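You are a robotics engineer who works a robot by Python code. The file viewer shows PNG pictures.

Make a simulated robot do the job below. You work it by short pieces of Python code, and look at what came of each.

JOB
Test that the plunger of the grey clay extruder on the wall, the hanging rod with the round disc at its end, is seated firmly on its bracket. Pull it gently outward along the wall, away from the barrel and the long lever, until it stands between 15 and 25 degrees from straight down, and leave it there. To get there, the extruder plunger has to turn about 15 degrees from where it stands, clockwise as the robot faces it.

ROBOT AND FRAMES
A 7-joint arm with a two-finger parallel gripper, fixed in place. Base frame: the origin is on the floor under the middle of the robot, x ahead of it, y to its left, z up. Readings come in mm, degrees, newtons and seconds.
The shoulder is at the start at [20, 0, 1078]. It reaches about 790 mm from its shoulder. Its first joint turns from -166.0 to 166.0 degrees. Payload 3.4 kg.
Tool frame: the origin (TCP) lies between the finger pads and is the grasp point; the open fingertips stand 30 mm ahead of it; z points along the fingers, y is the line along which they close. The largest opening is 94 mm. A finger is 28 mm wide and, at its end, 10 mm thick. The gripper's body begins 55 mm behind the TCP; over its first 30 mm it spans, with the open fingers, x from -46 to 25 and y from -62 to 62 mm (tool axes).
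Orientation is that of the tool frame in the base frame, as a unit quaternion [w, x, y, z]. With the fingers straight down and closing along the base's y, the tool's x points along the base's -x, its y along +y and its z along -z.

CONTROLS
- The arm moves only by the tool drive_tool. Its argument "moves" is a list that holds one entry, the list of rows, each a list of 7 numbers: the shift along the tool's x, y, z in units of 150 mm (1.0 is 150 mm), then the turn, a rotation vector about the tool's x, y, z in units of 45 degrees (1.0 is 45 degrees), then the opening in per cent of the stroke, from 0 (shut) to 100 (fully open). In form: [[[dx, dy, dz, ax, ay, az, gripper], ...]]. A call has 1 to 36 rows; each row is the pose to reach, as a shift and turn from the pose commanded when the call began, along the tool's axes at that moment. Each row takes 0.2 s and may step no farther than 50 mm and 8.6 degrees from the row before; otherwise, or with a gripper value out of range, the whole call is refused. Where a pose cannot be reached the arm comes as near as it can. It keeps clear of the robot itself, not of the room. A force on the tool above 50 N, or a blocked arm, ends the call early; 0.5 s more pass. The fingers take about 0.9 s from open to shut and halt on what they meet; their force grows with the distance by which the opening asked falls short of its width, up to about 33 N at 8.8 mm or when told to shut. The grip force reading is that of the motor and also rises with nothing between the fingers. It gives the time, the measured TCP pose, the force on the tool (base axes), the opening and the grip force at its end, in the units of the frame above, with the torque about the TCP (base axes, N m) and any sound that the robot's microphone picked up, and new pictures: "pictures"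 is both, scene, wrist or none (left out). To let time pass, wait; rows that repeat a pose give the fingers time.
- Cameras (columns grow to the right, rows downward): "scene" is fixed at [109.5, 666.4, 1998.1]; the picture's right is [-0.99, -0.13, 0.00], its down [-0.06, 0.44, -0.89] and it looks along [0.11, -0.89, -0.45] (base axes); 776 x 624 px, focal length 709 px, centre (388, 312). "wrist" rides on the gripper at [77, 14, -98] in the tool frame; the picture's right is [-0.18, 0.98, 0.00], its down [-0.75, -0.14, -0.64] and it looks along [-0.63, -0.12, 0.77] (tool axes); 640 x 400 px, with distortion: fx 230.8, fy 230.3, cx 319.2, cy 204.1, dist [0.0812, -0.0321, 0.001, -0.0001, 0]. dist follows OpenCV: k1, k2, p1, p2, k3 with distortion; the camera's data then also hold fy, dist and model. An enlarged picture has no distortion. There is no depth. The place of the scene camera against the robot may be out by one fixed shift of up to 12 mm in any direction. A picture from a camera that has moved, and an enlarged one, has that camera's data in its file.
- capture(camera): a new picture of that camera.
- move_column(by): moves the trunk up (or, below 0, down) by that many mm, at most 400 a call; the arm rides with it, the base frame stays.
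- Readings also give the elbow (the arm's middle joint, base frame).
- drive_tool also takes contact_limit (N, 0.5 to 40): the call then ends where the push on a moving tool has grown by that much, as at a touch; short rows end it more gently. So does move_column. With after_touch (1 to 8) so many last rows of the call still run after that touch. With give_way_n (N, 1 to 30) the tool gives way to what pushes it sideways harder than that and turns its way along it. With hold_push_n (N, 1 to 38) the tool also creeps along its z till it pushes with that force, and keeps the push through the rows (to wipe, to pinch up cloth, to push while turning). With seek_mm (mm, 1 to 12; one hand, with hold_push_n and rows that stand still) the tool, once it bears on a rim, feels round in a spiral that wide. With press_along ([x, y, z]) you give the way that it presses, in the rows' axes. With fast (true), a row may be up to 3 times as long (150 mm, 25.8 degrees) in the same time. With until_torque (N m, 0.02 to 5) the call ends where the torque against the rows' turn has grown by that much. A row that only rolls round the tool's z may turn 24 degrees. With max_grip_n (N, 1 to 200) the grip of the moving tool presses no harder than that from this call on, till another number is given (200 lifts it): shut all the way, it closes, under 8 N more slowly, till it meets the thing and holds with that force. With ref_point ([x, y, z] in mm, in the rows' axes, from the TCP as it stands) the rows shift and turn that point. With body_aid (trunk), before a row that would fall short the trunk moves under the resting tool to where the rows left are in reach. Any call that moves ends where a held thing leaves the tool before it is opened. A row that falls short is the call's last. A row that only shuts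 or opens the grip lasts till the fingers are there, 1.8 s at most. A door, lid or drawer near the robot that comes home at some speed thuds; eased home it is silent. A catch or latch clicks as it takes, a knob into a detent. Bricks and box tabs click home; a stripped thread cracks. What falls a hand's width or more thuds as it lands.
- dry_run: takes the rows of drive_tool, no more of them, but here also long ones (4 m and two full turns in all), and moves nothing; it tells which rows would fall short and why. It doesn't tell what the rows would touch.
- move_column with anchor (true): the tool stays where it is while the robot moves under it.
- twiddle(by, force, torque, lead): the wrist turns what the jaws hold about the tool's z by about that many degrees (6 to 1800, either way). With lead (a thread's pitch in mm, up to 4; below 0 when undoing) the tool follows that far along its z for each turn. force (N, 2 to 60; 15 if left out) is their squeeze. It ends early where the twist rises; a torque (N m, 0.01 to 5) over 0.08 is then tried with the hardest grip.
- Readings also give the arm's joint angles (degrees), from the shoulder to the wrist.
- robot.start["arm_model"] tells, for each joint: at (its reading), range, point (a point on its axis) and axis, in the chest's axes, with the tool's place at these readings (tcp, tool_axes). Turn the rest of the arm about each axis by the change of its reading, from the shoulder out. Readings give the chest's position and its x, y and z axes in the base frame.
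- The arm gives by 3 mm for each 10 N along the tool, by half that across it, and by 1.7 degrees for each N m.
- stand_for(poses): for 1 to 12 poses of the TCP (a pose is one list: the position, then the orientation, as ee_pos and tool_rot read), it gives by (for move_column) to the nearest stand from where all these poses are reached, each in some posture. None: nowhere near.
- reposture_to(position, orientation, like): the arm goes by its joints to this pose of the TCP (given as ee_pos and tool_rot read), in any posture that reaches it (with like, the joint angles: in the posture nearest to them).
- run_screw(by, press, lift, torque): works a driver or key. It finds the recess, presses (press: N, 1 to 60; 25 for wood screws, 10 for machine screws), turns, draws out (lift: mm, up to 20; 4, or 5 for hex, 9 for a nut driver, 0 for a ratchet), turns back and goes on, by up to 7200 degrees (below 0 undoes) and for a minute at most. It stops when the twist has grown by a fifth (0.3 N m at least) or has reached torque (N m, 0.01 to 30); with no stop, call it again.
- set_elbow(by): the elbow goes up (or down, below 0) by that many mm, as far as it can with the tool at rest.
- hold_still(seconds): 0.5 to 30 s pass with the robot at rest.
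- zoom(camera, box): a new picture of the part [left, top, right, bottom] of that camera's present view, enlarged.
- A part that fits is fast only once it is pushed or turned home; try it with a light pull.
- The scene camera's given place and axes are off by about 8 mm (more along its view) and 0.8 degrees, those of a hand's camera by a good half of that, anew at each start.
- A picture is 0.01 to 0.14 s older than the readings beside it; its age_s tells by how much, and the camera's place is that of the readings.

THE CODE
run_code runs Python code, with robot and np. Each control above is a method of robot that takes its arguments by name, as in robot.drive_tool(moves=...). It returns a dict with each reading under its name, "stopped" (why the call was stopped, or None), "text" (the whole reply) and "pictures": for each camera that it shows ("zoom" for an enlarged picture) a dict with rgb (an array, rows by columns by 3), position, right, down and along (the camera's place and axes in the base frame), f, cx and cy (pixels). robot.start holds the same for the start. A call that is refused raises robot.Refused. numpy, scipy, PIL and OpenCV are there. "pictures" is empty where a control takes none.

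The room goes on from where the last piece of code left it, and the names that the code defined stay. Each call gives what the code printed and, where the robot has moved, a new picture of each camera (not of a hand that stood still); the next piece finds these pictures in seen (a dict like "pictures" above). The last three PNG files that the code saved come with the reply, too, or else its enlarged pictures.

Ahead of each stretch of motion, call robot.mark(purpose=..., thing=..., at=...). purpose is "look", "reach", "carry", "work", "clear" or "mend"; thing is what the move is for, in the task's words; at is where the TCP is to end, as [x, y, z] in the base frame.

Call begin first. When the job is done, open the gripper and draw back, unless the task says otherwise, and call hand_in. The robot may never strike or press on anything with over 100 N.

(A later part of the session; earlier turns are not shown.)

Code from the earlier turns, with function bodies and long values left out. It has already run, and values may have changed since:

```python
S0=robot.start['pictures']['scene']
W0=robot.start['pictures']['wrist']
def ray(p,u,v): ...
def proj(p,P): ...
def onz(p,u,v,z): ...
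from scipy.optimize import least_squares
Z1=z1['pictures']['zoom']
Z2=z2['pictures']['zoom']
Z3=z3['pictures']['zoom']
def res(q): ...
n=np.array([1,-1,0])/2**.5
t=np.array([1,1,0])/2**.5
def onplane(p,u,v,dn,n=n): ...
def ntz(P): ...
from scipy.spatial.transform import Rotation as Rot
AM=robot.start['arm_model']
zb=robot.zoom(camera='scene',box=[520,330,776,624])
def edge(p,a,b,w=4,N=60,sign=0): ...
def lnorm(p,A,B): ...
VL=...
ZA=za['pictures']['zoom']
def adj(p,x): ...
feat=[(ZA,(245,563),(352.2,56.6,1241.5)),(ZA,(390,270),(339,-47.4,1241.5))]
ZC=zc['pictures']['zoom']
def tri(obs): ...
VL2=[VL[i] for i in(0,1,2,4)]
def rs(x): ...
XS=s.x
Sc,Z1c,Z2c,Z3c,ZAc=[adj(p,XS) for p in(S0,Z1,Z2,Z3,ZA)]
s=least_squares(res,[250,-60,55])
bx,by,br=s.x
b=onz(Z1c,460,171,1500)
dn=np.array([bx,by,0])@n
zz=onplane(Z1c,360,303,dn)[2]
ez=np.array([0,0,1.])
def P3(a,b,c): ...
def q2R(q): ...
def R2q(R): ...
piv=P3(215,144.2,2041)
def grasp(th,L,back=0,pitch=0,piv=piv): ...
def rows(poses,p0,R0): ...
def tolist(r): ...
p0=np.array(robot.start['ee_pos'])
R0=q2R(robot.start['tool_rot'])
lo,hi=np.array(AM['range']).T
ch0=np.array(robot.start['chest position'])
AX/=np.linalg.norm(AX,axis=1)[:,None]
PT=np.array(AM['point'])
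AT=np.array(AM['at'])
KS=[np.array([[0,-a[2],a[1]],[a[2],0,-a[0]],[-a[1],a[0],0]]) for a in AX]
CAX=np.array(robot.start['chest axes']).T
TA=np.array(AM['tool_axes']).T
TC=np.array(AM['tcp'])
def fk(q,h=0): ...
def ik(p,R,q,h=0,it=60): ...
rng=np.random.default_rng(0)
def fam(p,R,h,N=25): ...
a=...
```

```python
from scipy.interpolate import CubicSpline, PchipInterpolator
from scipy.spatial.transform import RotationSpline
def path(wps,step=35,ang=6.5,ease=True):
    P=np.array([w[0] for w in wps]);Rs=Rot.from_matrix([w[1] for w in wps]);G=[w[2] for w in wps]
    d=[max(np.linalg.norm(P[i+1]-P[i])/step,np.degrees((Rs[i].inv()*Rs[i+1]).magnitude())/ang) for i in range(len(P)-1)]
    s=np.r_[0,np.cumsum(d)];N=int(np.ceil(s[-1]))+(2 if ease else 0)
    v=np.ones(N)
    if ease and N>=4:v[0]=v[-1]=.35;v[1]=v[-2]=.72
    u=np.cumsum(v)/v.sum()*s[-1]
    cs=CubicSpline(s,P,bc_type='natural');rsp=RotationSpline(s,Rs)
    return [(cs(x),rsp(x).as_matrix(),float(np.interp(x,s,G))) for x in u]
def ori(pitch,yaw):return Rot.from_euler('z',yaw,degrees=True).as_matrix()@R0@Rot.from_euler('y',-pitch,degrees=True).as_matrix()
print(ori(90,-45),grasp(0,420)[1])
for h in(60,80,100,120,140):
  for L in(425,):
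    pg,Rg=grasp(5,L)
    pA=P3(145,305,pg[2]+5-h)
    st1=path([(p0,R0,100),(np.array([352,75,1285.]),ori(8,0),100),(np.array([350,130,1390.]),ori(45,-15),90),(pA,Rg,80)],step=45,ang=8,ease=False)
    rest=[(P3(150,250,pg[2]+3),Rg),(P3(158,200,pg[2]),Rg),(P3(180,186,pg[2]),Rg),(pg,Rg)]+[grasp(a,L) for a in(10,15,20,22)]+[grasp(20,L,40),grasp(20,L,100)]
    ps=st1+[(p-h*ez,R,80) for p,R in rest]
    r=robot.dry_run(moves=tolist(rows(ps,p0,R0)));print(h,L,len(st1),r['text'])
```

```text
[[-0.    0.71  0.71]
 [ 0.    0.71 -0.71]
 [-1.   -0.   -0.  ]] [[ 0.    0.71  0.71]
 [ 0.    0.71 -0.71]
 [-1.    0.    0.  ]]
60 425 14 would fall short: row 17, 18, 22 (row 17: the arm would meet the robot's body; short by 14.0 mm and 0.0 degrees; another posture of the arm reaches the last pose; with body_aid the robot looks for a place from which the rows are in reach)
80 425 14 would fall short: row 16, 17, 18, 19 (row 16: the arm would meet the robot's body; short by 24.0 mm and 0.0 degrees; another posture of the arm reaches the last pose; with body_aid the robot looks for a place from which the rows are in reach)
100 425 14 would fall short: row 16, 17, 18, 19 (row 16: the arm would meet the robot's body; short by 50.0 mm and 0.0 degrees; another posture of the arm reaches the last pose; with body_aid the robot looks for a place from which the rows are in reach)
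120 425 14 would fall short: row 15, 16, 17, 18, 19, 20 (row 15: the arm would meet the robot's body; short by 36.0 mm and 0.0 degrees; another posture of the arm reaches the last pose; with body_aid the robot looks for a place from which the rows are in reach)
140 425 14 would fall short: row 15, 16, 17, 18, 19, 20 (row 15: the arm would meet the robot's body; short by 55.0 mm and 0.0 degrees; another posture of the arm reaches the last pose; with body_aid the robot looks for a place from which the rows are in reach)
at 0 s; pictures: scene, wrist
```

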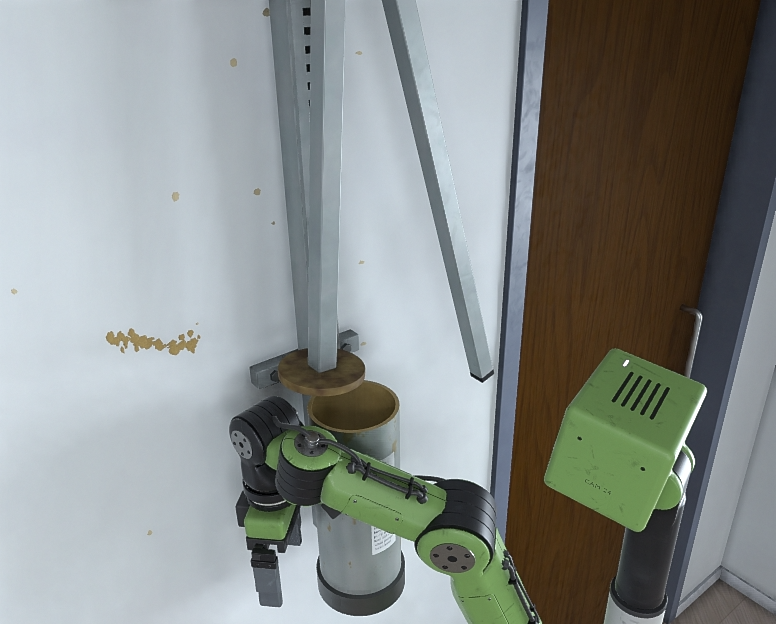

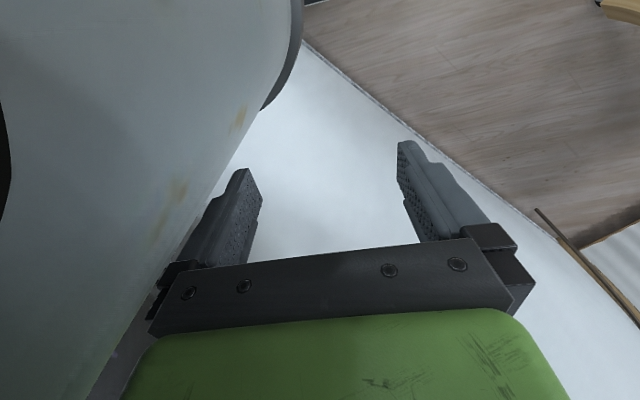

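```python
def yawed(R,a):return Rot.from_euler('z',a,degrees=True).as_matrix()@R
for h in(30,45,60,75):
  for L in(435,):
   for dn_ in(0,-10):
    pv=piv+dn_*n
    pg,Rg=grasp(5,L,piv=pv)
    pA=P3(150,310,pg[2]+5-h)
    st1=path([(p0,R0,100),(np.array([352,75,1285.]),ori(8,0),100),(np.array([350,130,1390.]),ori(45,-20),90),(pA,yawed(Rg,-15),80)],step=45,ang=8,ease=False)
    rest=[(P3(155,250,pg[2]+3),yawed(Rg,-20)),(P3(170,205,pg[2]),yawed(Rg,-18)),(P3(195,188,pg[2]),yawed(Rg,-9)),(pg,Rg)]+[grasp(a,L,piv=pv) for a in(10,15,20,22)]+[grasp(20,L,40,piv=pv),grasp(20,L,100,piv=pv)]
    ps=st1+[(p-h*ez,R,80) for p,R in rest]
    r=robot.dry_run(moves=tolist(rows(ps,p0,R0)));print(h,L,dn_,len(st1),r['text'])
```

```text
30 435 0 15 would fall short: row 13, 14, 15, 16, 22, 23, 24, 25 (row 13: the arm is stretched; short by 17.0 mm and 5.0 degrees; the last pose is in reach with the trunk moved by 100.0 mm; with body_aid the robot looks for a place from which the rows are in reach)
30 435 -10 15 would fall short: row 13, 14, 15, 16, 22, 23, 24, 25 (row 13: the arm is stretched; short by 17.0 mm and 5.0 degrees; the last pose is in reach with the trunk moved by 100.0 mm; with body_aid the robot looks for a place from which the rows are in reach)
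45 435 0 15 would fall short: row 14, 15, 16, 19, 23, 25 (row 14: the arm is stretched; short by 23.0 mm and 8.0 degrees; the last pose is in reach with the trunk moved by 100.0 mm; with body_aid the robot looks for a place from which the rows are in reach)
45 435 -10 15 would fall short: row 14, 15, 16, 19, 23, 25 (row 14: the arm is stretched; short by 23.0 mm and 8.0 degrees; the last pose is in reach with the trunk moved by 100.0 mm; with body_aid the robot looks for a place from which the rows are in reach)
60 435 0 15 would fall short: row 15, 18, 19, 20 (row 15: the arm is stretched; short by 20.0 mm and 8.0 degrees; another posture of the arm reaches the last pose; with body_aid the robot looks for a place from which the rows are in reach)
60 435 -10 15 would fall short: row 15, 18, 19, 20, 21 (row 15: the arm is stretched; short by 20.0 mm and 8.0 degrees; another posture of the arm reaches the last pose; with body_aid the robot looks for a place from which the rows are in reach)
75 435 0 15 would fall short: row 19, 20 (row 19: the arm would meet the robot's body; short by 22.0 mm and 10.0 degrees; another posture of the arm reaches the last pose; with body_aid the robot looks for a place from which the rows are in reach)
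75 435 -10 15 would fall short: row 19, 20 (row 19: the arm would meet the robot's body; short by 13.0 mm and 10.0 degrees; another posture of the arm reaches the last pose; with body_aid the robot looks for a place from which the rows are in reach)
at 0 s; pictures: scene, wrist
```

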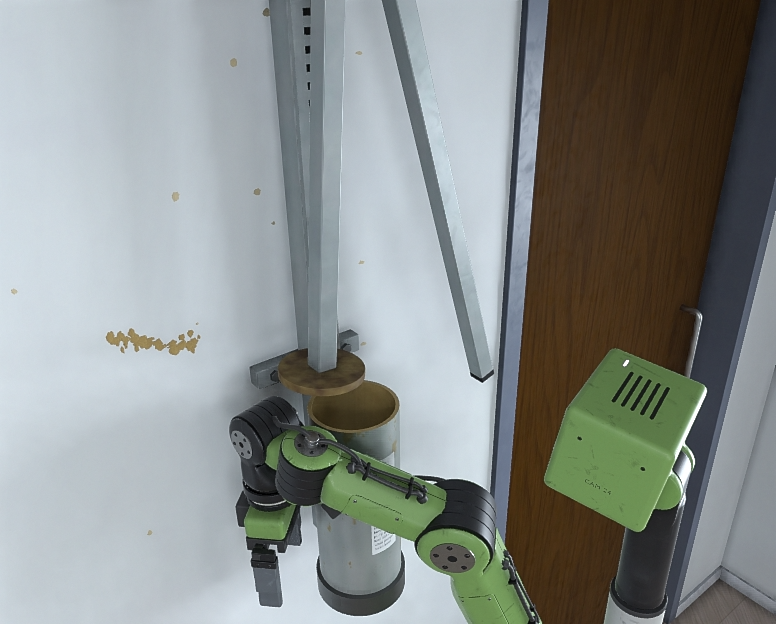

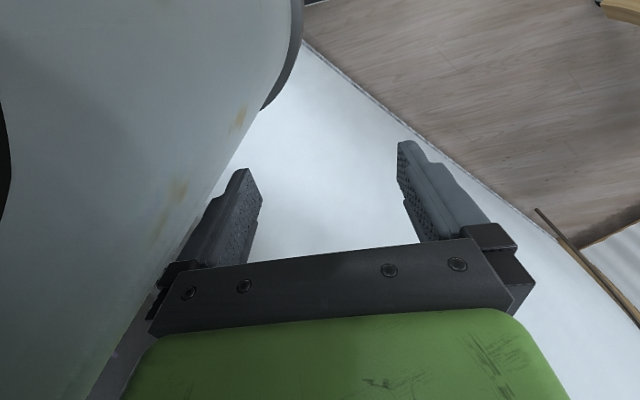

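```python
ZBc=adj(zb['pictures']['zoom'],XS)
ey=np.array([0,1.,0])
print('pole',onplane(ZBc,485,560,0,ey),onplane(ZBc,428,550,0,ey),onplane(ZBc,540,570,0,ey))
for w in(50,60,70,80):
    print(w,onplane(ZBc,333,165,w,ey),onplane(ZBc,430,37,-w,ey),onplane(ZBc,560,265,w,ey),onplane(ZBc,632,120,-w,ey),onplane(ZBc,282,325,w,ey),onplane(ZBc,492,432,w,ey))
def selfmotion(p,R,h,q):
    q,e=ik(p,R,q,h);out=[q]
    for sg in(1,-1):
        qq=q.copy();last=None
        for k in range(14):
            c,T,pts,axs=fk(qq,h);J=np.vstack([np.cross(axs,c-pts).T/300,axs.T]);v=np.linalg.svd(J)[2][-1]
            v*= (sg*np.sign(v[4]) if last is None else np.sign(v@last));last=v
            qq,e=ik(p,R,np.clip(qq+14*v,lo,hi),h)
            if e>3e-3 or min((qq-lo).min(),(hi-qq).min())<.5:break
            out=out+[qq] if sg>0 else [qq]+out
    return out
for h in(0,60,100):
    p,R=grasp(5,430,0)
    print(h)
    for q in selfmotion(p,R,h,[66,-33,43,69,24,50,9]):
        pts=fk(q,h)[2];print(q.round(),(pts[3]-h*ez).round(),(pts[4]-h*ez).round(),(pts[5]-h*ez).round())
```

```text
pole [-112.93    0.   1260.75] [ -79.44    0.   1264.75] [-145.12    0.   1256.61]
50 [  10.73   50.   1570.76] [ -47.18  -50.   1587.83] [-102.74   50.   1520.18] [-157.89  -50.   1543.08] [  26.5    50.   1470.11] [ -86.62   50.   1409.01]
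60 [  12.32   60.   1577.58] [ -49.36  -60.   1582.19] [ -99.32   60.   1527.82] [-161.6   -60.   1536.82] [  27.83   60.   1478.57] [ -83.45   60.   1418.45]
70 [  13.9    70.   1584.41] [ -51.53  -70.   1576.55] [ -95.9    70.   1535.47] [-165.32  -70.   1530.56] [  29.17   70.   1487.02] [ -80.29   70.   1427.89]
80 [  15.49   80.   1591.23] [ -53.71  -80.   1570.92] [ -92.47   80.   1543.11] [-169.03  -80.   1524.3 ] [  30.5    80.   1495.47] [ -77.13   80.   1437.33]
0
[122. -12.  75.   5. -48.  87.  65.] [  80.   33. 1394.] [  89.   81. 1576.] [ 136.  121. 1613.]
[114. -13.  65.   9. -49.  83.  66.] [  72.   40. 1395.] [  86.   83. 1578.] [ 136.  121. 1613.]
[107. -14.  55.  13. -50.  80.  66.] [  64.   49. 1395.] [  83.   87. 1579.] [ 136.  121. 1613.]
[100. -16.  45.  19. -50.  76.  66.] [  55.   61. 1394.] [  80.   91. 1578.] [ 136.  121. 1612.]
[ 95. -19.  38.  25. -47.  71.  63.] [  47.   77. 1391.] [  79.   97. 1576.] [ 135.  121. 1613.]
[ 91. -22.  33.  32. -42.  68.  57.] [  41.   93. 1387.] [  79.  104. 1571.] [ 135.  121. 1613.]
[ 88. -24.  33.  38. -33.  66.  49.] [  35.  107. 1383.] [  83.  110. 1565.] [ 135.  121. 1613.]
[ 86. -26.  34.  43. -23.  65.  41.] [  31.  116. 1380.] [  87.  116. 1560.] [ 135.  121. 1613.]
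[ 84. -27.  37.  45. -13.  65.  33.] [  28.  122. 1378.] [  93.  122. 1555.] [ 135.  121. 1613.]
[ 83. -27.  40.  46.  -3.  65.  24.] [  28.  124. 1377.] [  99.  128. 1551.] [ 135.  121. 1613.]
[ 83. -27.  45.  46.   8.  65.  16.] [  29.  125. 1377.] [ 105.  134. 1549.] [ 135.  121. 1613.]
[ 84. -26.  50.  44.  18.  65.   8.] [  33.  123. 1377.] [ 111.  140. 1548.] [ 135.  121. 1613.]
[ 86. -25.  56.  41.  27.  65.   1.] [  40.  121. 1378.] [ 118.  146. 1547.] [ 135.  121. 1613.]
[ 90. -24.  62.  37.  35.  66.  -6.] [  50.  118. 1378.] [ 124.  151. 1548.] [ 136.  121. 1613.]
[ 96. -24.  68.  32.  42.  68. -13.] [  63.  114. 1378.] [ 131.  155. 1549.] [ 136.  121. 1613.]
[103. -23.  74.  26.  47.  71. -18.] [  78.  108. 1377.] [ 138.  156. 1550.] [ 136.  121. 1613.]
[111. -23.  79.  19.  50.  76. -21.] [  95.  100. 1376.] [ 144.  155. 1550.] [ 136.  121. 1613.]
[120. -23.  83.  11.  50.  81. -21.] [ 111.   89. 1376.] [ 150.  151. 1549.] [ 136.  121. 1613.]
[129. -23.  87.   4.  47.  87. -20.] [ 124.   74. 1375.] [ 154.  145. 1547.] [ 136.  121. 1613.]
60
[105. -38.   3.  55. -77.  30.  75.] [  66.  164. 1353.] [  68.  141. 1540.] [ 136.  121. 1553.]
[101. -39.   7.  60. -69.  35.  69.] [  56.  172. 1350.] [  68.  136. 1534.] [ 136.  121. 1553.]
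[ 96. -40.  11.  64. -60.  39.  62.] [  45.  179. 1347.] [  69.  133. 1528.] [ 136.  121. 1553.]
[ 91. -40.  15.  68. -50.  43.  56.] [  33.  183. 1345.] [  72.  132. 1522.] [ 136.  121. 1553.]
[ 87. -41.  18.  70. -40.  45.  49.] [  20.  185. 1344.] [  75.  132. 1516.] [ 136.  121. 1553.]
[ 83. -40.  22.  72. -30.  47.  42.] [   9.  185. 1344.] [  78.  134. 1511.] [ 136.  121. 1553.]
[ 78. -40.  26.  74. -19.  48.  36.] [  -2.  182. 1345.] [  82.  136. 1507.] [ 136.  121. 1553.]
[ 75. -39.  30.  75.  -8.  48.  29.] [ -12.  177. 1347.] [  86.  139. 1504.] [ 136.  121. 1553.]
[ 71. -38.  34.  75.   3.  49.  23.] [ -19.  171. 1350.] [  90.  143. 1501.] [ 136.  121. 1553.]
[ 68. -36.  38.  74.  14.  48.  16.] [ -24.  163. 1355.] [  94.  148. 1500.] [ 136.  121. 1553.]
[ 65. -34.  43.  73.  25.  47.   9.] [ -27.  153. 1359.] [  98.  153. 1500.] [ 136.  121. 1553.]
[ 62. -31.  47.  71.  35.  46.   3.] [ -28.  143. 1365.] [ 102.  158. 1501.] [ 136.  121. 1553.]
[ 60. -29.  53.  69.  45.  44.  -4.] [ -25.  133. 1370.] [ 104.  163. 1503.] [ 136.  121. 1553.]
[ 59. -26.  58.  66.  55.  41. -10.] [ -20.  122. 1375.] [ 106.  168. 1507.] [ 136.  121. 1553.]
[ 58. -23.  65.  62.  64.  38. -16.] [ -14.  113. 1380.] [ 107.  173. 1512.] [ 136.  121. 1553.]
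[ 59. -20.  72.  58.  72.  34. -22.] [  -5.  105. 1383.] [ 106.  176. 1517.] [ 136.  121. 1553.]
[ 61. -18.  80.  54.  79.  29. -27.] [   3.   98. 1386.] [ 104.  179. 1523.] [ 136.  121. 1553.]
100
[110. -48.  -0.  76. -78.  22.  65.] [  92.  204. 1319.] [  72.  152. 1499.] [ 136.  121. 1513.]
[104. -49.   4.  79. -69.  27.  60.] [  74.  212. 1317.] [  71.  147. 1494.] [ 136.  121. 1513.]
[ 98. -49.   9.  81. -59.  32.  56.] [  55.  217. 1316.] [  72.  144. 1489.] [ 136.  121. 1513.]
[ 92. -49.  13.  84. -49.  35.  50.] [  36.  219. 1316.] [  73.  142. 1484.] [ 136.  121. 1513.]
[ 87. -48.  17.  85. -38.  37.  45.] [  18.  219. 1317.] [  75.  142. 1479.] [ 136.  121. 1513.]
[ 82. -47.  21.  87. -28.  39.  40.] [   1.  215. 1320.] [  78.  143. 1476.] [ 136.  121. 1513.]
[ 76. -46.  25.  88. -17.  40.  34.] [ -15.  208. 1323.] [  81.  144. 1472.] [ 136.  121. 1513.]
[ 71. -45.  29.  88.  -6.  41.  29.] [ -29.  199. 1328.] [  84.  146. 1470.] [ 136.  121. 1513.]
[ 67. -42.  33.  88.   5.  41.  23.] [ -41.  188. 1335.] [  87.  149. 1468.] [ 136.  121. 1513.]
[ 62. -40.  38.  88.  16.  40.  18.] [ -49.  175. 1342.] [  89.  153. 1468.] [ 136.  121. 1513.]
[ 58. -37.  42.  87.  27.  39.  13.] [ -55.  160. 1349.] [  92.  157. 1468.] [ 136.  121. 1513.]
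[ 53. -34.  46.  86.  38.  37.   7.] [ -57.  144. 1358.] [  94.  161. 1469.] [ 136.  121. 1513.]
[ 49. -31.  50.  84.  48.  35.   2.] [ -56.  128. 1366.] [  95.  165. 1472.] [ 136.  121. 1513.]
[ 45. -27.  54.  82.  59.  32.  -3.] [ -52.  111. 1374.] [  96.  168. 1475.] [ 136.  121. 1513.]
[ 41. -23.  59.  79.  68.  28.  -8.] [ -44.   94. 1381.] [  96.  172. 1480.] [ 136.  121. 1513.]
[ 37. -19.  64.  76.  78.  22. -12.] [ -34.   79. 1387.] [  94.  174. 1487.] [ 136.  121. 1513.]
at 0 s; pictures: none, as the robot has not moved
```

```python
import time,itertools
def test(h,L,yw,pit,nA=150,tA=295,dn_=0,midyaw=-15,verbose=True):
    pv=piv+dn_*n
    pg,Rg=grasp(5,L,0,pit,piv=pv)
    pA=P3(nA,tA,pg[2]-h)
    st1=[(np.array([352,75,1285.]),ori(8,0),100),(np.array([350,130,1390.]),ori(45,midyaw),90),(pA,yawed(Rg,yw*.5),80)]
    rest=[(P3(155,255,pg[2]),yawed(Rg,yw*.8)),(P3(162,220,pg[2]),yawed(Rg,yw)),(P3(175,202,pg[2]),yawed(Rg,yw*.9)),(P3(195,190,pg[2]),yawed(Rg,yw*.5)),(pg,Rg)]+[grasp(a,L,0,pit,piv=pv) for a in(8,11,14,17,20,21)]+[grasp(20,L,35,pit,piv=pv),grasp(20,L,70,pit,piv=pv)]
    ps=st1+[(p-h*ez,R,80) for p,R in rest]
    r=robot.dry_run(moves=tolist(rows(ps,p0,R0)))
    print(h,L,yw,pit,dn_,midyaw,'|',r['text'][:135])
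T0=time.time()
for h,L,yw,pit in itertools.product((30,45,60,75),(435,),(0,-10),(0,10)):
    test(h,L,yw,pit)
print(time.time()-T0)
```

```text
30 435 0 0 0 -15 | would fall short: row 13, 14, 15, 16 (row 13: the arm is stretched; short by 13.0 mm and 2.0 degrees; the last pose is in reach with th
30 435 0 10 0 -15 | would fall short: row 5, 6, 7, 8, 9 (row 5: the arm would meet the robot's body; short by 23.0 mm and 0.0 degrees; another posture of t
30 435 -10 0 0 -15 | would fall short: row 13, 14, 15, 16 (row 13: the arm is stretched; short by 17.0 mm and 2.0 degrees; the last pose is in reach with th
30 435 -10 10 0 -15 | would fall short: row 7, 8, 9 (row 7: the arm would meet the robot's body; short by 21.0 mm and 3.0 degrees; another posture of the arm
45 435 0 0 0 -15 | would fall short: row 14 (row 14: the arm is stretched; short by 5.0 mm and 0.0 degrees; the last pose is in reach with the trunk moved
45 435 0 10 0 -15 | would fall short: row 4, 5, 6, 7, 8, 9, 10 (row 4: the arm would meet the robot's body; short by 6.0 mm and 0.0 degrees; another postur
45 435 -10 0 0 -15 | would fall short: row 14 (row 14: the arm is stretched; short by 5.0 mm and 0.0 degrees; the last pose is in reach with the trunk moved
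45 435 -10 10 0 -15 | would fall short: row 7, 8, 9, 10 (row 7: the arm would meet the robot's body; short by 24.0 mm and 4.0 degrees; another posture of the
60 435 0 0 0 -15 | would fall short: row 5, 6, 7, 8, 9 (row 5: the arm would meet the robot's body; short by 12.0 mm and 0.0 degrees; another posture of t
60 435 0 10 0 -15 | would fall short: row 4, 5, 6, 7, 8, 9, 10 (row 4: the arm would meet the robot's body; short by 21.0 mm and 0.0 degrees; another postu
60 435 -10 0 0 -15 | would fall short: row 7, 8, 9 (row 7: the arm would meet the robot's body; short by 11.0 mm and 2.0 degrees; another posture of the arm
60 435 -10 10 0 -15 | would fall short: row 5, 6, 7, 8, 9, 10 (row 5: the arm would meet the robot's body; short by 12.0 mm and 1.0 degrees; another posture 
75 435 0 0 0 -15 | would fall short: row 5, 6, 7, 8, 9, 10 (row 5: the arm would meet the robot's body; short by 36.0 mm and 0.0 degrees; another posture 
75 435 0 10 0 -15 | would fall short: row 4, 5, 6, 7, 8, 9, 10, 11 (row 4: the arm would meet the robot's body; short by 31.0 mm and 0.0 degrees; another p
75 435 -10 0 0 -15 | would fall short: row 6, 7, 8, 9, 10 (row 6: the arm would meet the robot's body; short by 11.0 mm and 1.0 degrees; another posture of 
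75 435 -10 10 0 -15 | would fall short: row 5, 6, 7, 8, 9, 10, 11 (row 5: the arm would meet the robot's body; short by 33.0 mm and 2.0 degrees; another post
9.24540901184082
at 0 s; pictures: scene, wrist
```

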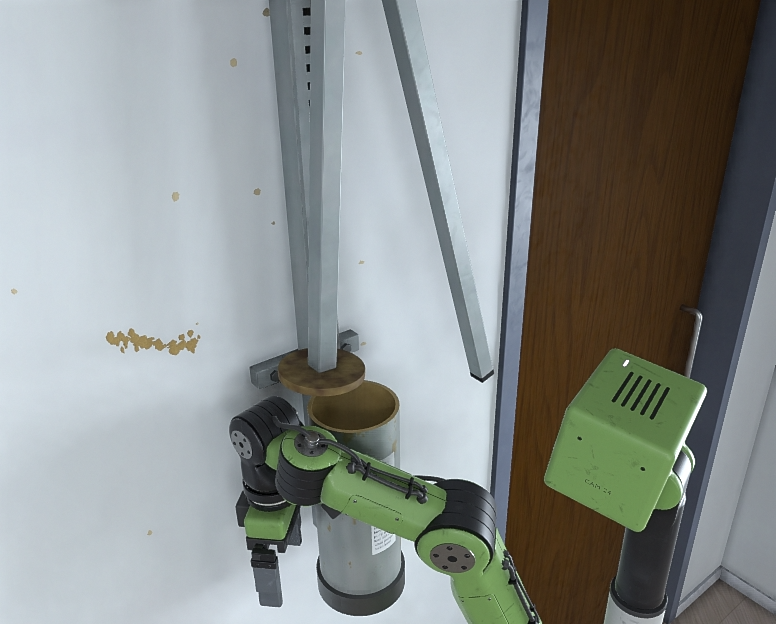

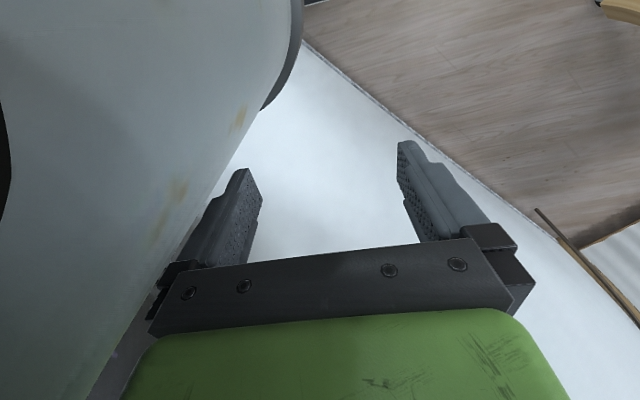

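```python
def dcyl(P,c,r,z0,z1):
    a=np.hypot(P[:,0]-c[0],P[:,1]-c[1])-r;b=np.maximum(z0-P[:,2],P[:,2]-z1)
    return np.where((a<0)&(b<0),np.maximum(a,b),np.hypot(np.maximum(a,0),np.maximum(b,0)))
def boxp(x,y,z,k=5):return np.array(list(itertools.product(np.linspace(*x,k),np.linspace(*y,k),np.linspace(*z,k))))
def handpts(g):
    w=g*.47
    return np.vstack([boxp((-14,14),(w,w+12),(-55,30)),boxp((-14,14),(-w-12,-w),(-55,30)),boxp((-46,25),(-62,62),(-120,-55),7),boxp((67,87),(4,24),(-108,-88))])
disc=np.array([282.7,-19.8])
def clear(p,R,g,q,h=0):
    H=handpts(g)@R.T+p;pts=fk(q,h)[2]
    A=np.vstack([np.linspace(pts[i],pts[j],8) for i,j in((1,3),(3,4),(4,5),(5,6))])
    f=lambda P:np.array([dcyl(P,(bx,by),58,1180,1487).min(),dcyl(P,disc,53,1542,1564).min(),(335-P@n).min()])
    return f(H).round(),(f(A)-35).round()
pg,Rg=grasp(5,435)
pA=P3(148,303,1558)
st1=path([(p0,R0,100),(np.array([353,70,1286.]),ori(8,0),100),(np.array([350,128,1395.]),ori(45,-17),88),(pA,Rg,76)],step=32,ang=6.5)
q=AT.copy()
for p,R,g in st1:
    q,e=ik(p,R,q);print(p.round(),q.round(),fk(q)[2][3].round(),*clear(p,R,g,q))
print(robot.dry_run(moves=tolist(rows(st1,p0,R0)))['text'])
for h in(40,48,55):
    L=435
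    rest=[(P3(155,255,pg[2]),Rg),(P3(162,215,pg[2]),Rg),(P3(175,197,pg[2]),Rg),(P3(195,187,pg[2]),Rg),(pg,Rg)]+[grasp(a,L) for a in(8,11,14,17,20,21)]+[grasp(20,L,35),grasp(20,L,70)]
    print(h,len(st1),robot.dry_run(moves=tolist(rows(st1+[(p-h*ez,R,76) for p,R in rest],p0,R0)))['text'])
```

```text
[ 352.   11. 1273.] [-32.  13. -33.  65.  32. 104. -31.] [ 117.   39. 1384.] [  7. 149.  18.] [ 2. 32. 61.]
[ 353.   35. 1277.] [-37.  12. -34.  66.  33. 102. -28.] [ 108.   45. 1386.] [ 13. 146.  36.] [19. 31. 81.]
[ 353.   64. 1284.] [-45.  12. -35.  66.  34. 100. -23.] [  99.   52. 1388.] [ 21. 139.  59.] [ 41.  34. 107.]
[ 353.   87. 1294.] [-54.  11. -40.  65.  34.  97. -18.] [  89.   58. 1389.] [ 33. 129.  79.] [ 57.  41. 131.]
[ 353.  104. 1308.] [-66.  11. -49.  64.  35.  94. -14.] [  77.   66. 1390.] [ 45. 116.  96.] [ 71.  49. 153.]
[ 353.  116. 1324.] [-77.  12. -60.  63.  38.  91. -12.] [  67.   77. 1389.] [ 55.  99. 111.] [ 82.  60. 172.]
[ 353.  123. 1343.] [-86.  14. -68.  60.  43.  89. -13.] [  58.   90. 1387.] [ 65.  83. 117.] [ 92.  74. 189.]
[ 352.  127. 1362.] [-91.  17. -74.  58.  47.  86. -14.] [  51.  103. 1383.] [ 72.  70. 121.] [100.  87. 205.]
[ 351.  128. 1383.] [-94.  20. -79.  55.  50.  84. -14.] [  46.  116. 1379.] [ 76.  61. 124.] [108.  96. 219.]
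[ 349.  128. 1403.] [-95.  22. -82.  52.  52.  83. -14.] [  43.  130. 1374.] [ 78.  59. 127.] [116. 102. 232.]
[ 347.  127. 1423.] [-94.  25. -86.  49.  52.  82. -13.] [  43.  143. 1368.] [ 78.  60. 129.] [124. 108. 244.]
[ 344.  126. 1443.] [-93.  28. -89.  46.  52.  81. -12.] [  46.  154. 1361.] [ 80.  56. 132.] [133. 114. 254.]
[ 340.  124. 1462.] [-91.  31. -93.  43.  51.  81. -11.] [  51.  164. 1355.] [ 83.  52. 136.] [142. 121. 263.]
[ 337.  122. 1481.] [-89.  33. -96.  40.  50.  81. -10.] [  58.  172. 1349.] [ 81.  54. 139.] [150. 127. 271.]
[ 333.  119. 1500.] [-86.  35. -99.  36.  48.  81.  -8.] [  67.  178. 1345.] [ 76.  53. 143.] [151. 133. 277.]
[ 328.  116. 1519.] [ -83.   37. -102.   33.   46.   81.   -6.] [  77.  181. 1341.] [ 72.  38. 148.] [149. 138. 282.]
[ 324.  113. 1538.] [ -79.   38. -105.   29.   44.   81.   -3.] [  87.  181. 1338.] [ 73.  29. 152.] [146. 142. 285.]
[ 321.  111. 1551.] [ -77.   39. -107.   27.   42.   81.   -1.] [  95.  180. 1336.] [ 77.  26. 155.] [144. 144. 286.]
[ 319.  110. 1558.] [ -76.   39. -108.   26.   41.   81.    1.] [  99.  180. 1336.] [ 80.  24. 157.] [143. 145. 286.]
every row is in reach
40 19 would fall short: row 29, 30, 31, 32 (row 29: the arm is stretched; short by 5.0 mm and 1.0 degrees; the last pose is in reach with the trunk moved by 100.0 mm; with body_aid the robot looks for a place from which the rows are in reach)
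48 19 would fall short: row 23, 24 (row 23: the arm would meet the robot's body; short by 11.0 mm and 0.0 degrees; another posture of the arm reaches the last pose; with body_aid the robot looks for a place from which the rows are in reach)
55 19 would fall short: row 22, 23, 24 (row 22: the arm would meet the robot's body; short by 9.0 mm and 0.0 degrees; another posture of the arm reaches the last pose; with body_aid the robot looks for a place from which the rows are in reach)
at 0 s; pictures: scene, wrist
```

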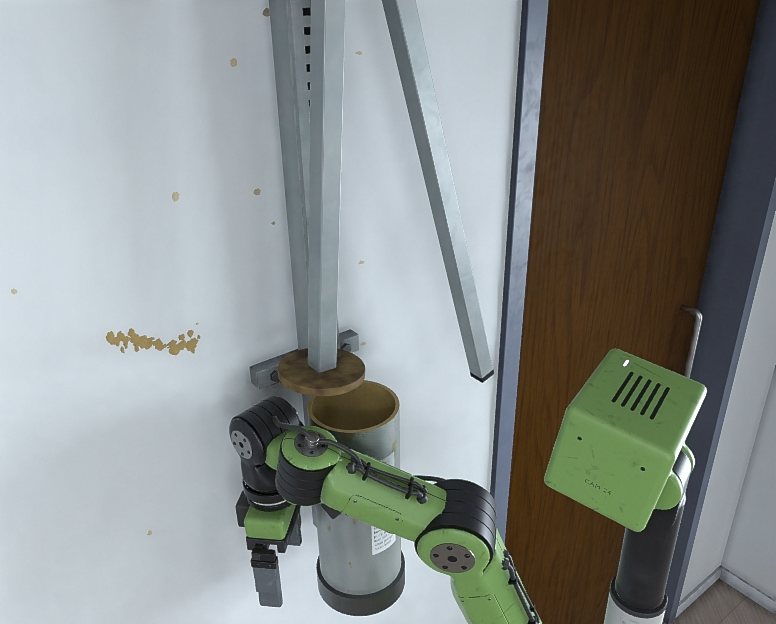

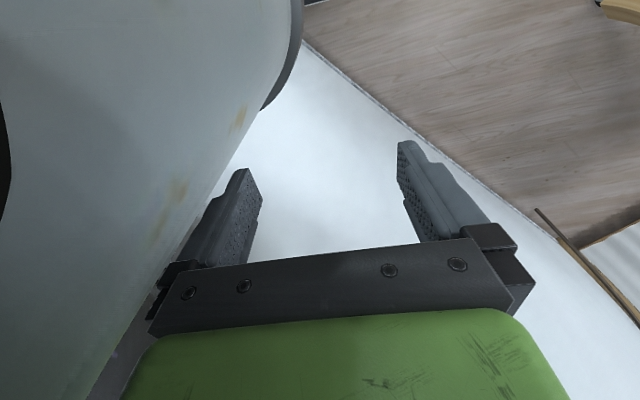

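```python
def restp(L=435,yw=-8):
    pg,Rg=grasp(5,L)
    return [(P3(155,255,pg[2]),yawed(Rg,yw*.6)),(P3(162,218,pg[2]),yawed(Rg,yw)),(P3(175,200,pg[2]),yawed(Rg,yw*.9)),(P3(195,188,pg[2]),yawed(Rg,yw*.5)),(pg,Rg)]+[grasp(a,L) for a in(9,13,17,20,21)]+[grasp(20,L,35),grasp(20,L,70)]
def mk(y1,y2,xm,ym,pm=45,zA=1558):
    return path([(p0,R0,100),(np.array([353,70,1286.]),ori(8,y1),100),(np.array([xm,ym,1395.]),ori(pm,y2),88),(P3(148,303,zA),Rg,76)],step=34,ang=7)
for v in [(0,-17,350,128),(0,0,350,128),(0,-35,350,128),(-5,-45,340,128),(0,-17,320,150),(0,-17,390,140),(0,-25,350,128,30),(0,-20,350,128,65),(0,-40,330,128,65),(0,5,380,140,65)]:
    s1=mk(*v);q=AT.copy()
    for p,R,g in s1:q,e=ik(p,R,q)
    qa=q.copy()
    for p,R in restp()[:5]:q,e=ik(p,R,q,50)
    print(v,len(s1),qa.round(),q.round())
    for h in(48,62):
        print('   ',h,robot.dry_run(moves=tolist(rows(s1+[(p-h*ez,R,76) for p,R in restp()][:36-len(s1)],p0,R0)))['text'][:130])
```

```text
(0, -17, 350, 128) 18 [ -76.   39. -108.   26.   41.   81.    1.] [-116.   19. -103.   53.   75.   34.  -26.]
    48 every row is in reach
    62 would fall short: row 22, 23 (row 22: the arm would meet the robot's body; short by 23.0 mm and 3.0 degrees; another posture of th
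(0, 0, 350, 128) 19 [ -74.   39. -108.   23.   43.   83.   -1.] [-111.   16.  -88.   46.   84.   27.  -34.]
    48 every row is in reach
    62 would fall short: row 23, 24 (row 23: the arm would meet the robot's body; short by 12.0 mm and 2.0 degrees; another posture of th
(0, -35, 350, 128) 19 [ -77.   39. -109.   27.   40.   80.    2.] [-118.   21. -107.   56.   71.   36.  -23.]
    48 every row is in reach
    62 would fall short: row 23, 24 (row 23: the arm would meet the robot's body; short by 20.0 mm and 3.0 degrees; another posture of th
(-5, -45, 340, 128) 19 [ -77.   39. -109.   28.   39.   80.    3.] [-118.   22. -110.   58.   68.   37.  -21.]
    48 every row is in reach
    62 would fall short: row 23, 24 (row 23: the arm would meet the robot's body; short by 11.0 mm and 2.0 degrees; another posture of th
(0, -17, 320, 150) 18 [ -77.   39. -109.   27.   40.   80.    2.] [-118.   21. -107.   56.   71.   36.  -23.]
    48 every row is in reach
    62 would fall short: row 22, 23 (row 22: the arm would meet the robot's body; short by 20.0 mm and 3.0 degrees; another posture of th
(0, -17, 390, 140) 18 [ -74.   39. -108.   24.   42.   82.   -0.] [-112.   17.  -92.   48.   82.   28.  -32.]
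    48 every row is in reach
    62 would fall short: row 22, 23 (row 22: the arm would meet the robot's body; short by 11.0 mm and 2.0 degrees; another posture of th
(0, -25, 350, 128, 30) 19 [ -62.   27. -100.    2.  -40.   97.   72.] [-50.  11. -94.   2. -84.  91. 100.]
    48 would fall short: row 10, 11, 12, 13, 14, 15 (row 10: joint 6 at its end (1 is at the shoulder); short by 21.0 mm and 6.0 degrees;
    62 would fall short: row 10, 11, 12, 13, 14, 15, 23, 24 (row 10: joint 6 at its end (1 is at the shoulder); short by 21.0 mm and 6.0 
(0, -20, 350, 128, 65) 18 [ -72.   39. -107.   21.   44.   84.   -2.] [-110.   16.  -88.   46.   84.   27.  -34.]
    48 would fall short: row 14, 15, 16, 17, 18, 19, 20, 21, 22, 23, 24, 25, 26, 27, 28, 29, 30 (row 14: the arm would meet the robot's b
    62 would fall short: row 14, 15, 16, 17, 18, 19, 20, 21, 22, 23, 24, 25, 26, 27, 28, 29, 30 (row 14: the arm would meet the robot's b
(0, -40, 330, 128, 65) 19 [ -75.   39. -108.   25.   41.   81.    1.] [-116.   19. -100.   52.   76.   33.  -27.]
    48 every row is in reach
    62 would fall short: row 23, 24 (row 23: the arm would meet the robot's body; short by 20.0 mm and 3.0 degrees; another posture of th
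(0, 5, 380, 140, 65) 21 [ -72.   39. -107.   21.   44.   84.   -2.] [-110.   16.  -88.   46.   84.   27.  -34.]
    48 every row is in reach
    62 would fall short: row 25, 26 (row 25: the arm would meet the robot's body; short by 11.0 mm and 2.0 degrees; another posture of th
at 0 s; pictures: scene, wrist
```

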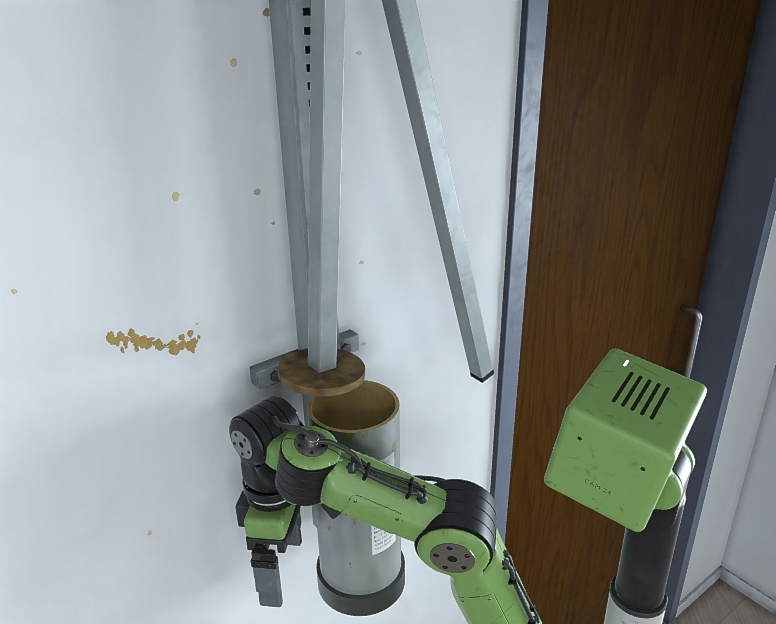

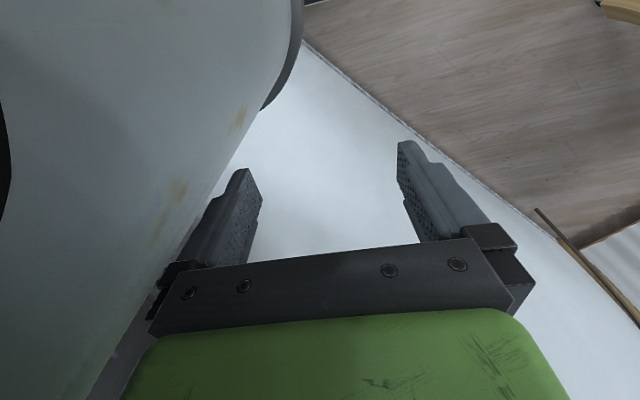

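```python
st1=mk(0,-17,350,128)
robot.mark(purpose='reach',thing='extruder plunger',at=[float(x) for x in st1[-1][0]])
r1=robot.drive_tool(moves=tolist(rows(st1,p0,R0)))
print(r1['text']);print(st1[-1][0],R2q(st1[-1][1]))
pc,Rc=st1[-1][:2]
```

```text
time: 4.1
ee_pos: [316.4, 110.0, 1559.8]
tool_rot: [0.665, 0.298, 0.641, -0.241]
wrist_force: [-0.2, 0.3, -0.6]
ft_torque: [0.01, 0.03, 0.04]
width: 72.0
finger_force: 0.2
joint angles: [-76.9, 38.3, -109.2, 26.3, 40.8, 80.5, 0.7]
elbow: [94.2, 175.5, 1340.4]
joints allow a turn about the tool's z of: [170.0, -240.0]
trunk travel left (down, up): [-197.0, 189.0]
chest position: [1.2, 1.5, 1076.8]
chest axes: [[1.0, 0.0, -0.0008], [0.0, 1.0, -0.0016], [0.0008, 0.0016, 1.0]]
[ 318.91  109.6  1558.  ] [np.float64(0.6644630243886746), np.float64(0.2988362387301199), np.float64(0.6408563820557888), np.float64(-0.24184476264797525)]
at 4 s; pictures: scene, wrist
```

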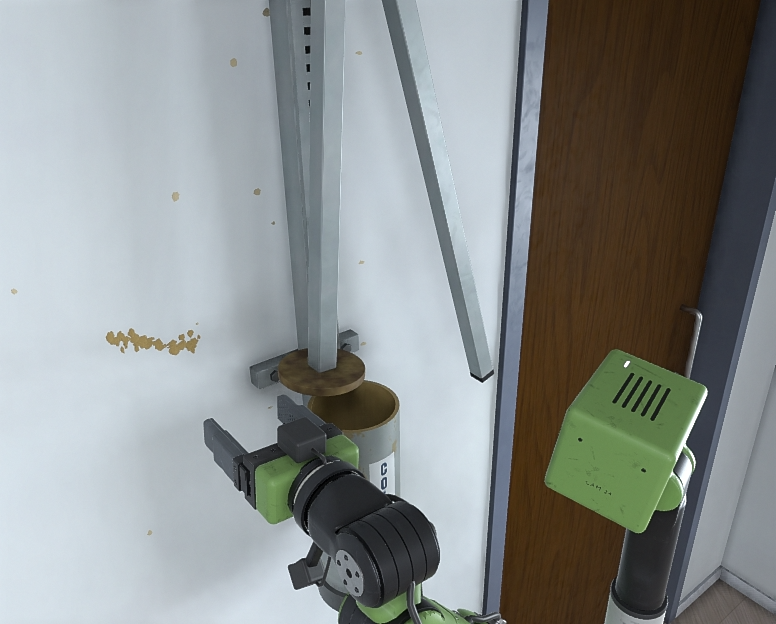

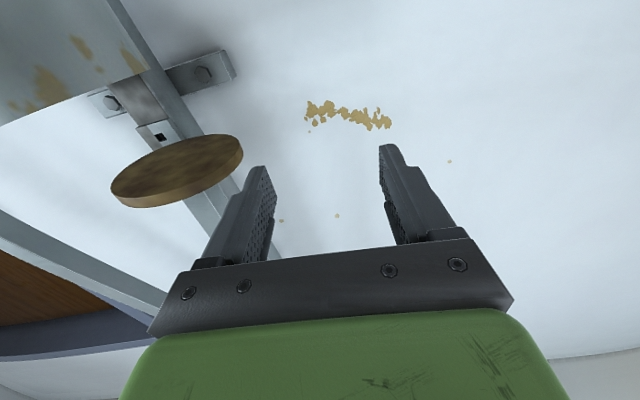

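```python
W1=seen['wrist'];S1=seen['scene']
zd=robot.zoom(camera='wrist',box=[90,110,290,235])['pictures']['zoom']
ze=robot.zoom(camera='wrist',box=[160,35,480,235])['pictures']['zoom']
zf=robot.zoom(camera='scene',box=[185,330,385,491])['pictures']['zoom']
```

```text
at 4 s; pictures: 094_zoom.png, 095_zoom.png, 096_zoom.png
```

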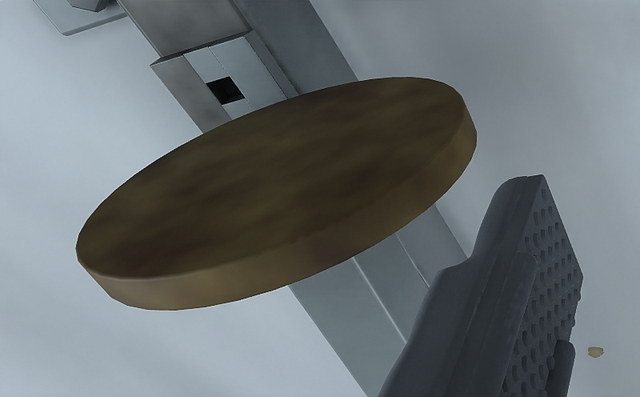

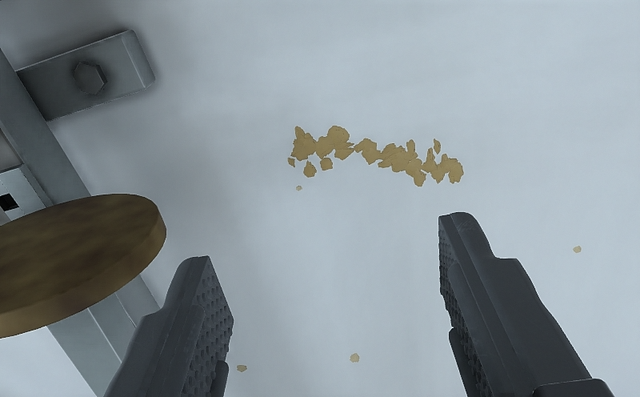

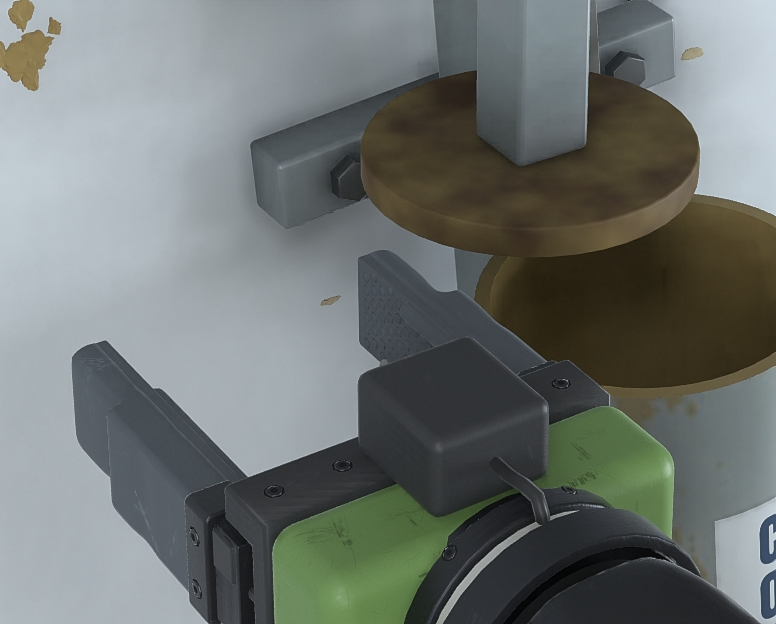

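```python
p1=np.array(r1['ee_pos']);R1=q2R(r1['tool_rot'])
tp=lambda x,y,z:p1+R1@np.array([x,y,z])
print(proj(adj(zf,XS),[tp(-12,-36,30),tp(12,-36,30),tp(-12,36,30)]))
print(proj(ze,[tp(12,-36,30),tp(-12,-36,30),tp(12,36,30),tp(-12,36,30)]))
pairs=[((S0,197.3,323.6),(ze,298.5,188)),((S0,175.3,196.3),(ze,354.5,357.5)),((S0,14,291),(ze,577,249.5)),((S0,273,222.5),(ze,241.5,368.5)),((zf,352,182),(ze,90,79))]
for a,b in pairs:
    P,e=tri([(adj(a[0],XS),*a[1:]),b]);print(ntz(P),np.round(e,1))
# disc outline points
outS=[(361,150),(375,111),(420,83),(460,73),(620,79),(670,103),(698,143),(697,180),(670,220),(610,247),(535,256),(450,248),(390,219),(364,185)]
outW=[(76,250),(100,203),(160,156),(230,121),(300,95),(360,81),(410,77),(455,89),(477,137),(460,176),(420,213),(350,258),(290,284),(220,304),(160,309),(112,297)]
def discres(p,pts,c,r,th,thick):
    d=np.sin(np.radians(th))*t-np.cos(np.radians(th))*ez;u=np.cross(n,d);a=np.linspace(0,2*np.pi,180,endpoint=False)
    C=c+r*(np.cos(a)[:,None]*n+np.sin(a)[:,None]*u);uv=proj(p,np.vstack([C,C+thick*d]))
    from scipy.spatial import ConvexHull
    E=ConvexHull(uv).equations
    return list((np.array(pts)@E[:,:2].T+E[:,2]).max(1))
def adjw(p,x,R):return adj(p,np.r_[R@x[:3],R@x[3:]])
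def rs(x):
    xs,xw=x[:6],x[6:12];c=x[12:15];r_,thick,fw=x[15:18]
    r=list(xs[:3]/.8)+list(xs[3:]/8)+list(xw[:3]/.45)+list(xw[3:]/4)
    for A,B,e in VL2:r.append(np.degrees(lnorm(adj(S0,xs),A,B)[2])/.02)
    for p,uv,P in feat+[(zf,(359,257),tp(-fw,-36,30)),(zf,(359,343),tp(fw,-36,30)),(zf,(106,340),tp(-fw,36,30))]:r+=list((proj(adj(p,xs),P)[0]-uv)/6)
    for uv,P in [((209,255),tp(fw,-36,30)),((233,319),tp(-fw,-36,30)),((439,216),tp(fw,36,30)),((440,286),tp(-fw,36,30))]:r+=list((proj(adjw(ze,xw,R1),P)[0]-uv)/2)
    for a,b in pairs:
        o1,d1=ray(adj(a[0],xs),*a[1:]);o2,d2=ray(adjw(b[0],xw,R1),*b[1:]);m=np.cross(d1,d2);r.append((o1-o2)@m/np.linalg.norm(m)/1.)
    r+=[e/1.5 for e in discres(adj(zf,xs),outS,c,r_,5,thick)+discres(adjw(zd,xw,R1),outW,c,r_,5,thick)]
    return r
s=least_squares(rs,np.r_[XS,np.zeros(6),283,-20,1559,51,12,12],diff_step=None,x_scale=1.);print(s.x,s.fun.round(1),sep='\n')
XS2=s.x[:6];XW=s.x[6:12];dc=s.x[12:15];print('disc top',ntz(dc))
for a,b in pairs:
    P,e=tri([(adj(a[0],XS2),*a[1:]),(adjw(b[0],XW,R1),*b[1:])]);print(ntz(P),np.round(e,1))
```

```text
[[362.08 266.21]
 [362.86 340.69]
 [117.65 344.86]]
[[199.17 247.12]
 [223.3  308.15]
 [433.63 206.56]
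 [435.88 274.98]]
[ 337.6  278.9 1597.3] [1. 1.]
[ 341.   280.  1754.1] [0.9 0.9]
[ 340.8  457.1 1694.8] [2.6 2.6]
[ 305.2  191.4 1712. ] [6.7 6.7]
[ 308.1  199.1 1504.3] [0.2 0.2]
[   0.81   -0.78    0.45   -1.29   -7.72  -12.05   -0.03   -0.29    0.2     6.34   -1.09   -2.19  284.94  -29.8  1552.04   50.51    9.45   13.14]
[ 1.  -1.   0.6 -0.2 -1.  -1.5 -0.1 -0.6  0.4  1.6 -0.3 -0.5  0.2  0.4 -0.4 -0.4 -0.6  1.1 -0.6  1.4 -0.3  0.5 -0.2 -0.1  0.3 -0.2  0.3  0.2  0.6 -0.2 -1.1 -0.1 -0.5  0.3 -1.4 -2.4 -2.8 11.2 -1.1
  0.3  1.2  0.9 -0.4 -0.3 -0.5 -0.5 -0.3 -0.2 -0.  -0.4  1.1 -0.1 -0.4  0.3  1.   1.1 -0.1 -0.5 -1.  -1.2 -0.8  0.1  0.3 -0.3  0.4  0.1 -0.2 -0.9  0.6]
disc top [ 222.6  180.4 1552. ]
[ 338.5  277.1 1593.7] [0.7 0.7]
[ 338.9  278.6 1750.3] [1.2 1.2]
[ 338.   454.9 1691.2] [1.4 1.4]
[ 304.5  190.  1708.3] [5.6 5.6]
[ 312.8  195.7 1499.3] [0.5 0.5]
at 4 s; pictures: none, as the robot has not moved
```

```python
pairs[3]=((S0,257,191.5),(ze,241.5,368.5))
s=least_squares(rs,s.x);print(s.x,s.fun.round(1),sep='\n')
XS2=s.x[:6];XW=s.x[6:12];dc=s.x[12:15];print('disc top',ntz(dc))
for a,b in pairs:
    P,e=tri([(adj(a[0],XS2),*a[1:]),(adjw(b[0],XW,R1),*b[1:])]);print(ntz(P),np.round(e,1))
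# rod edges (square bar): left silhouette = back-left corner, right = front-right corner
E=[(Z1,edge(Z1,(313,10),(312,225)),(1,1)),(Z1,edge(Z1,(312,245),(312,288)),(1,1)),(Z1,edge(Z1,(411,245),(410,298)),(-1,-1)),(Z2,edge(Z2,(377,5),(360,615)),(-1,-1)),(Z2,edge(Z2,(276,25),(273,610)),(1,1))]
for e in E:print(e[1])
def rodres(x,E,nn):
    th,t0,w=x;d=np.sin(np.radians(th))*t-np.cos(np.radians(th))*ez;u=np.cross(n,d);r=[]
    for p,(A,B,_),(sn,su) in E:
        c=P3(nn,t0,1600)+sn*w*n+su*w*u
        for uv in(A,B):
            o,dd=ray(adj(p,XS2),*uv);m=np.cross(dd,d);r.append((o-c)@m/np.linalg.norm(m))
    return r
sr=least_squares(rodres,[5,180,11],args=(E,dc@n));print(sr.x,sr.fun);rod0=sr.x
print('barrel top',ntz(onplane(adj(Z1,XS2),470,437,dc@n)))
```

```text
[   0.81   -0.78    0.13    1.38   -3.52   -9.66   -0.2     0.24   -0.05    5.35   -1.94   -3.26  284.94  -30.3  1552.35   50.59    9.81   13.13]
[ 1.  -1.   0.2  0.2 -0.4 -1.2 -0.4  0.5 -0.1  1.3 -0.5 -0.8  0.1  0.4 -0.3 -0.2 -0.4  0.7 -0.8  1.1 -0.1  0.7  0.1  0.1  0.9  0.1  0.6 -0.1  0.7 -0.2 -1.   0.  -0.5  0.5 -0.  -0.1 -0.6 -0.1 -0.5
  0.2  1.   0.6 -0.6 -0.3 -0.2  0.4  0.6  0.3  0.2 -0.4  1.  -0.3 -0.5 -0.9 -0.1  0.7  0.   0.1 -0.2 -0.3 -0.3  0.  -0.3 -0.7  0.4  0.4  0.3 -0.6  0.2]
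disc top [ 222.9  180.1 1552.4]
[ 341.1  276.7 1593.4] [0. 0.]
[ 342.1  278.6 1750.8] [0. 0.]
[ 340.9  456.2 1691.2] [0.3 0.3]
[ 341.9  180.5 1736. ] [0.1 0.1]
[ 314.6  194.5 1498.5] [0.3 0.3]
(array([312.53,  10.  ]), array([310.9 , 224.99]), np.float64(0.17870302213029562))
(array([310.56, 245.01]), array([310.83, 288.01]), np.float64(0.06819043390085536))
(array([410.71, 244.99]), array([409.16, 297.98]), np.float64(0.06808275743263638))
(array([373.78,   4.92]), array([357.72, 614.94]), np.float64(0.14313298299665905))
(array([275.77,  25.  ]), array([272.01, 609.99]), np.float64(0.23531604961892028))
[  4.91 175.94  11.86] [ 0.11  0.16  0.23  0.04 -0.3  -0.24  0.15  0.39 -0.21 -0.34]
barrel top [ 222.9  137.7 1478. ]
at 4 s; pictures: none, as the robot has not moved
```

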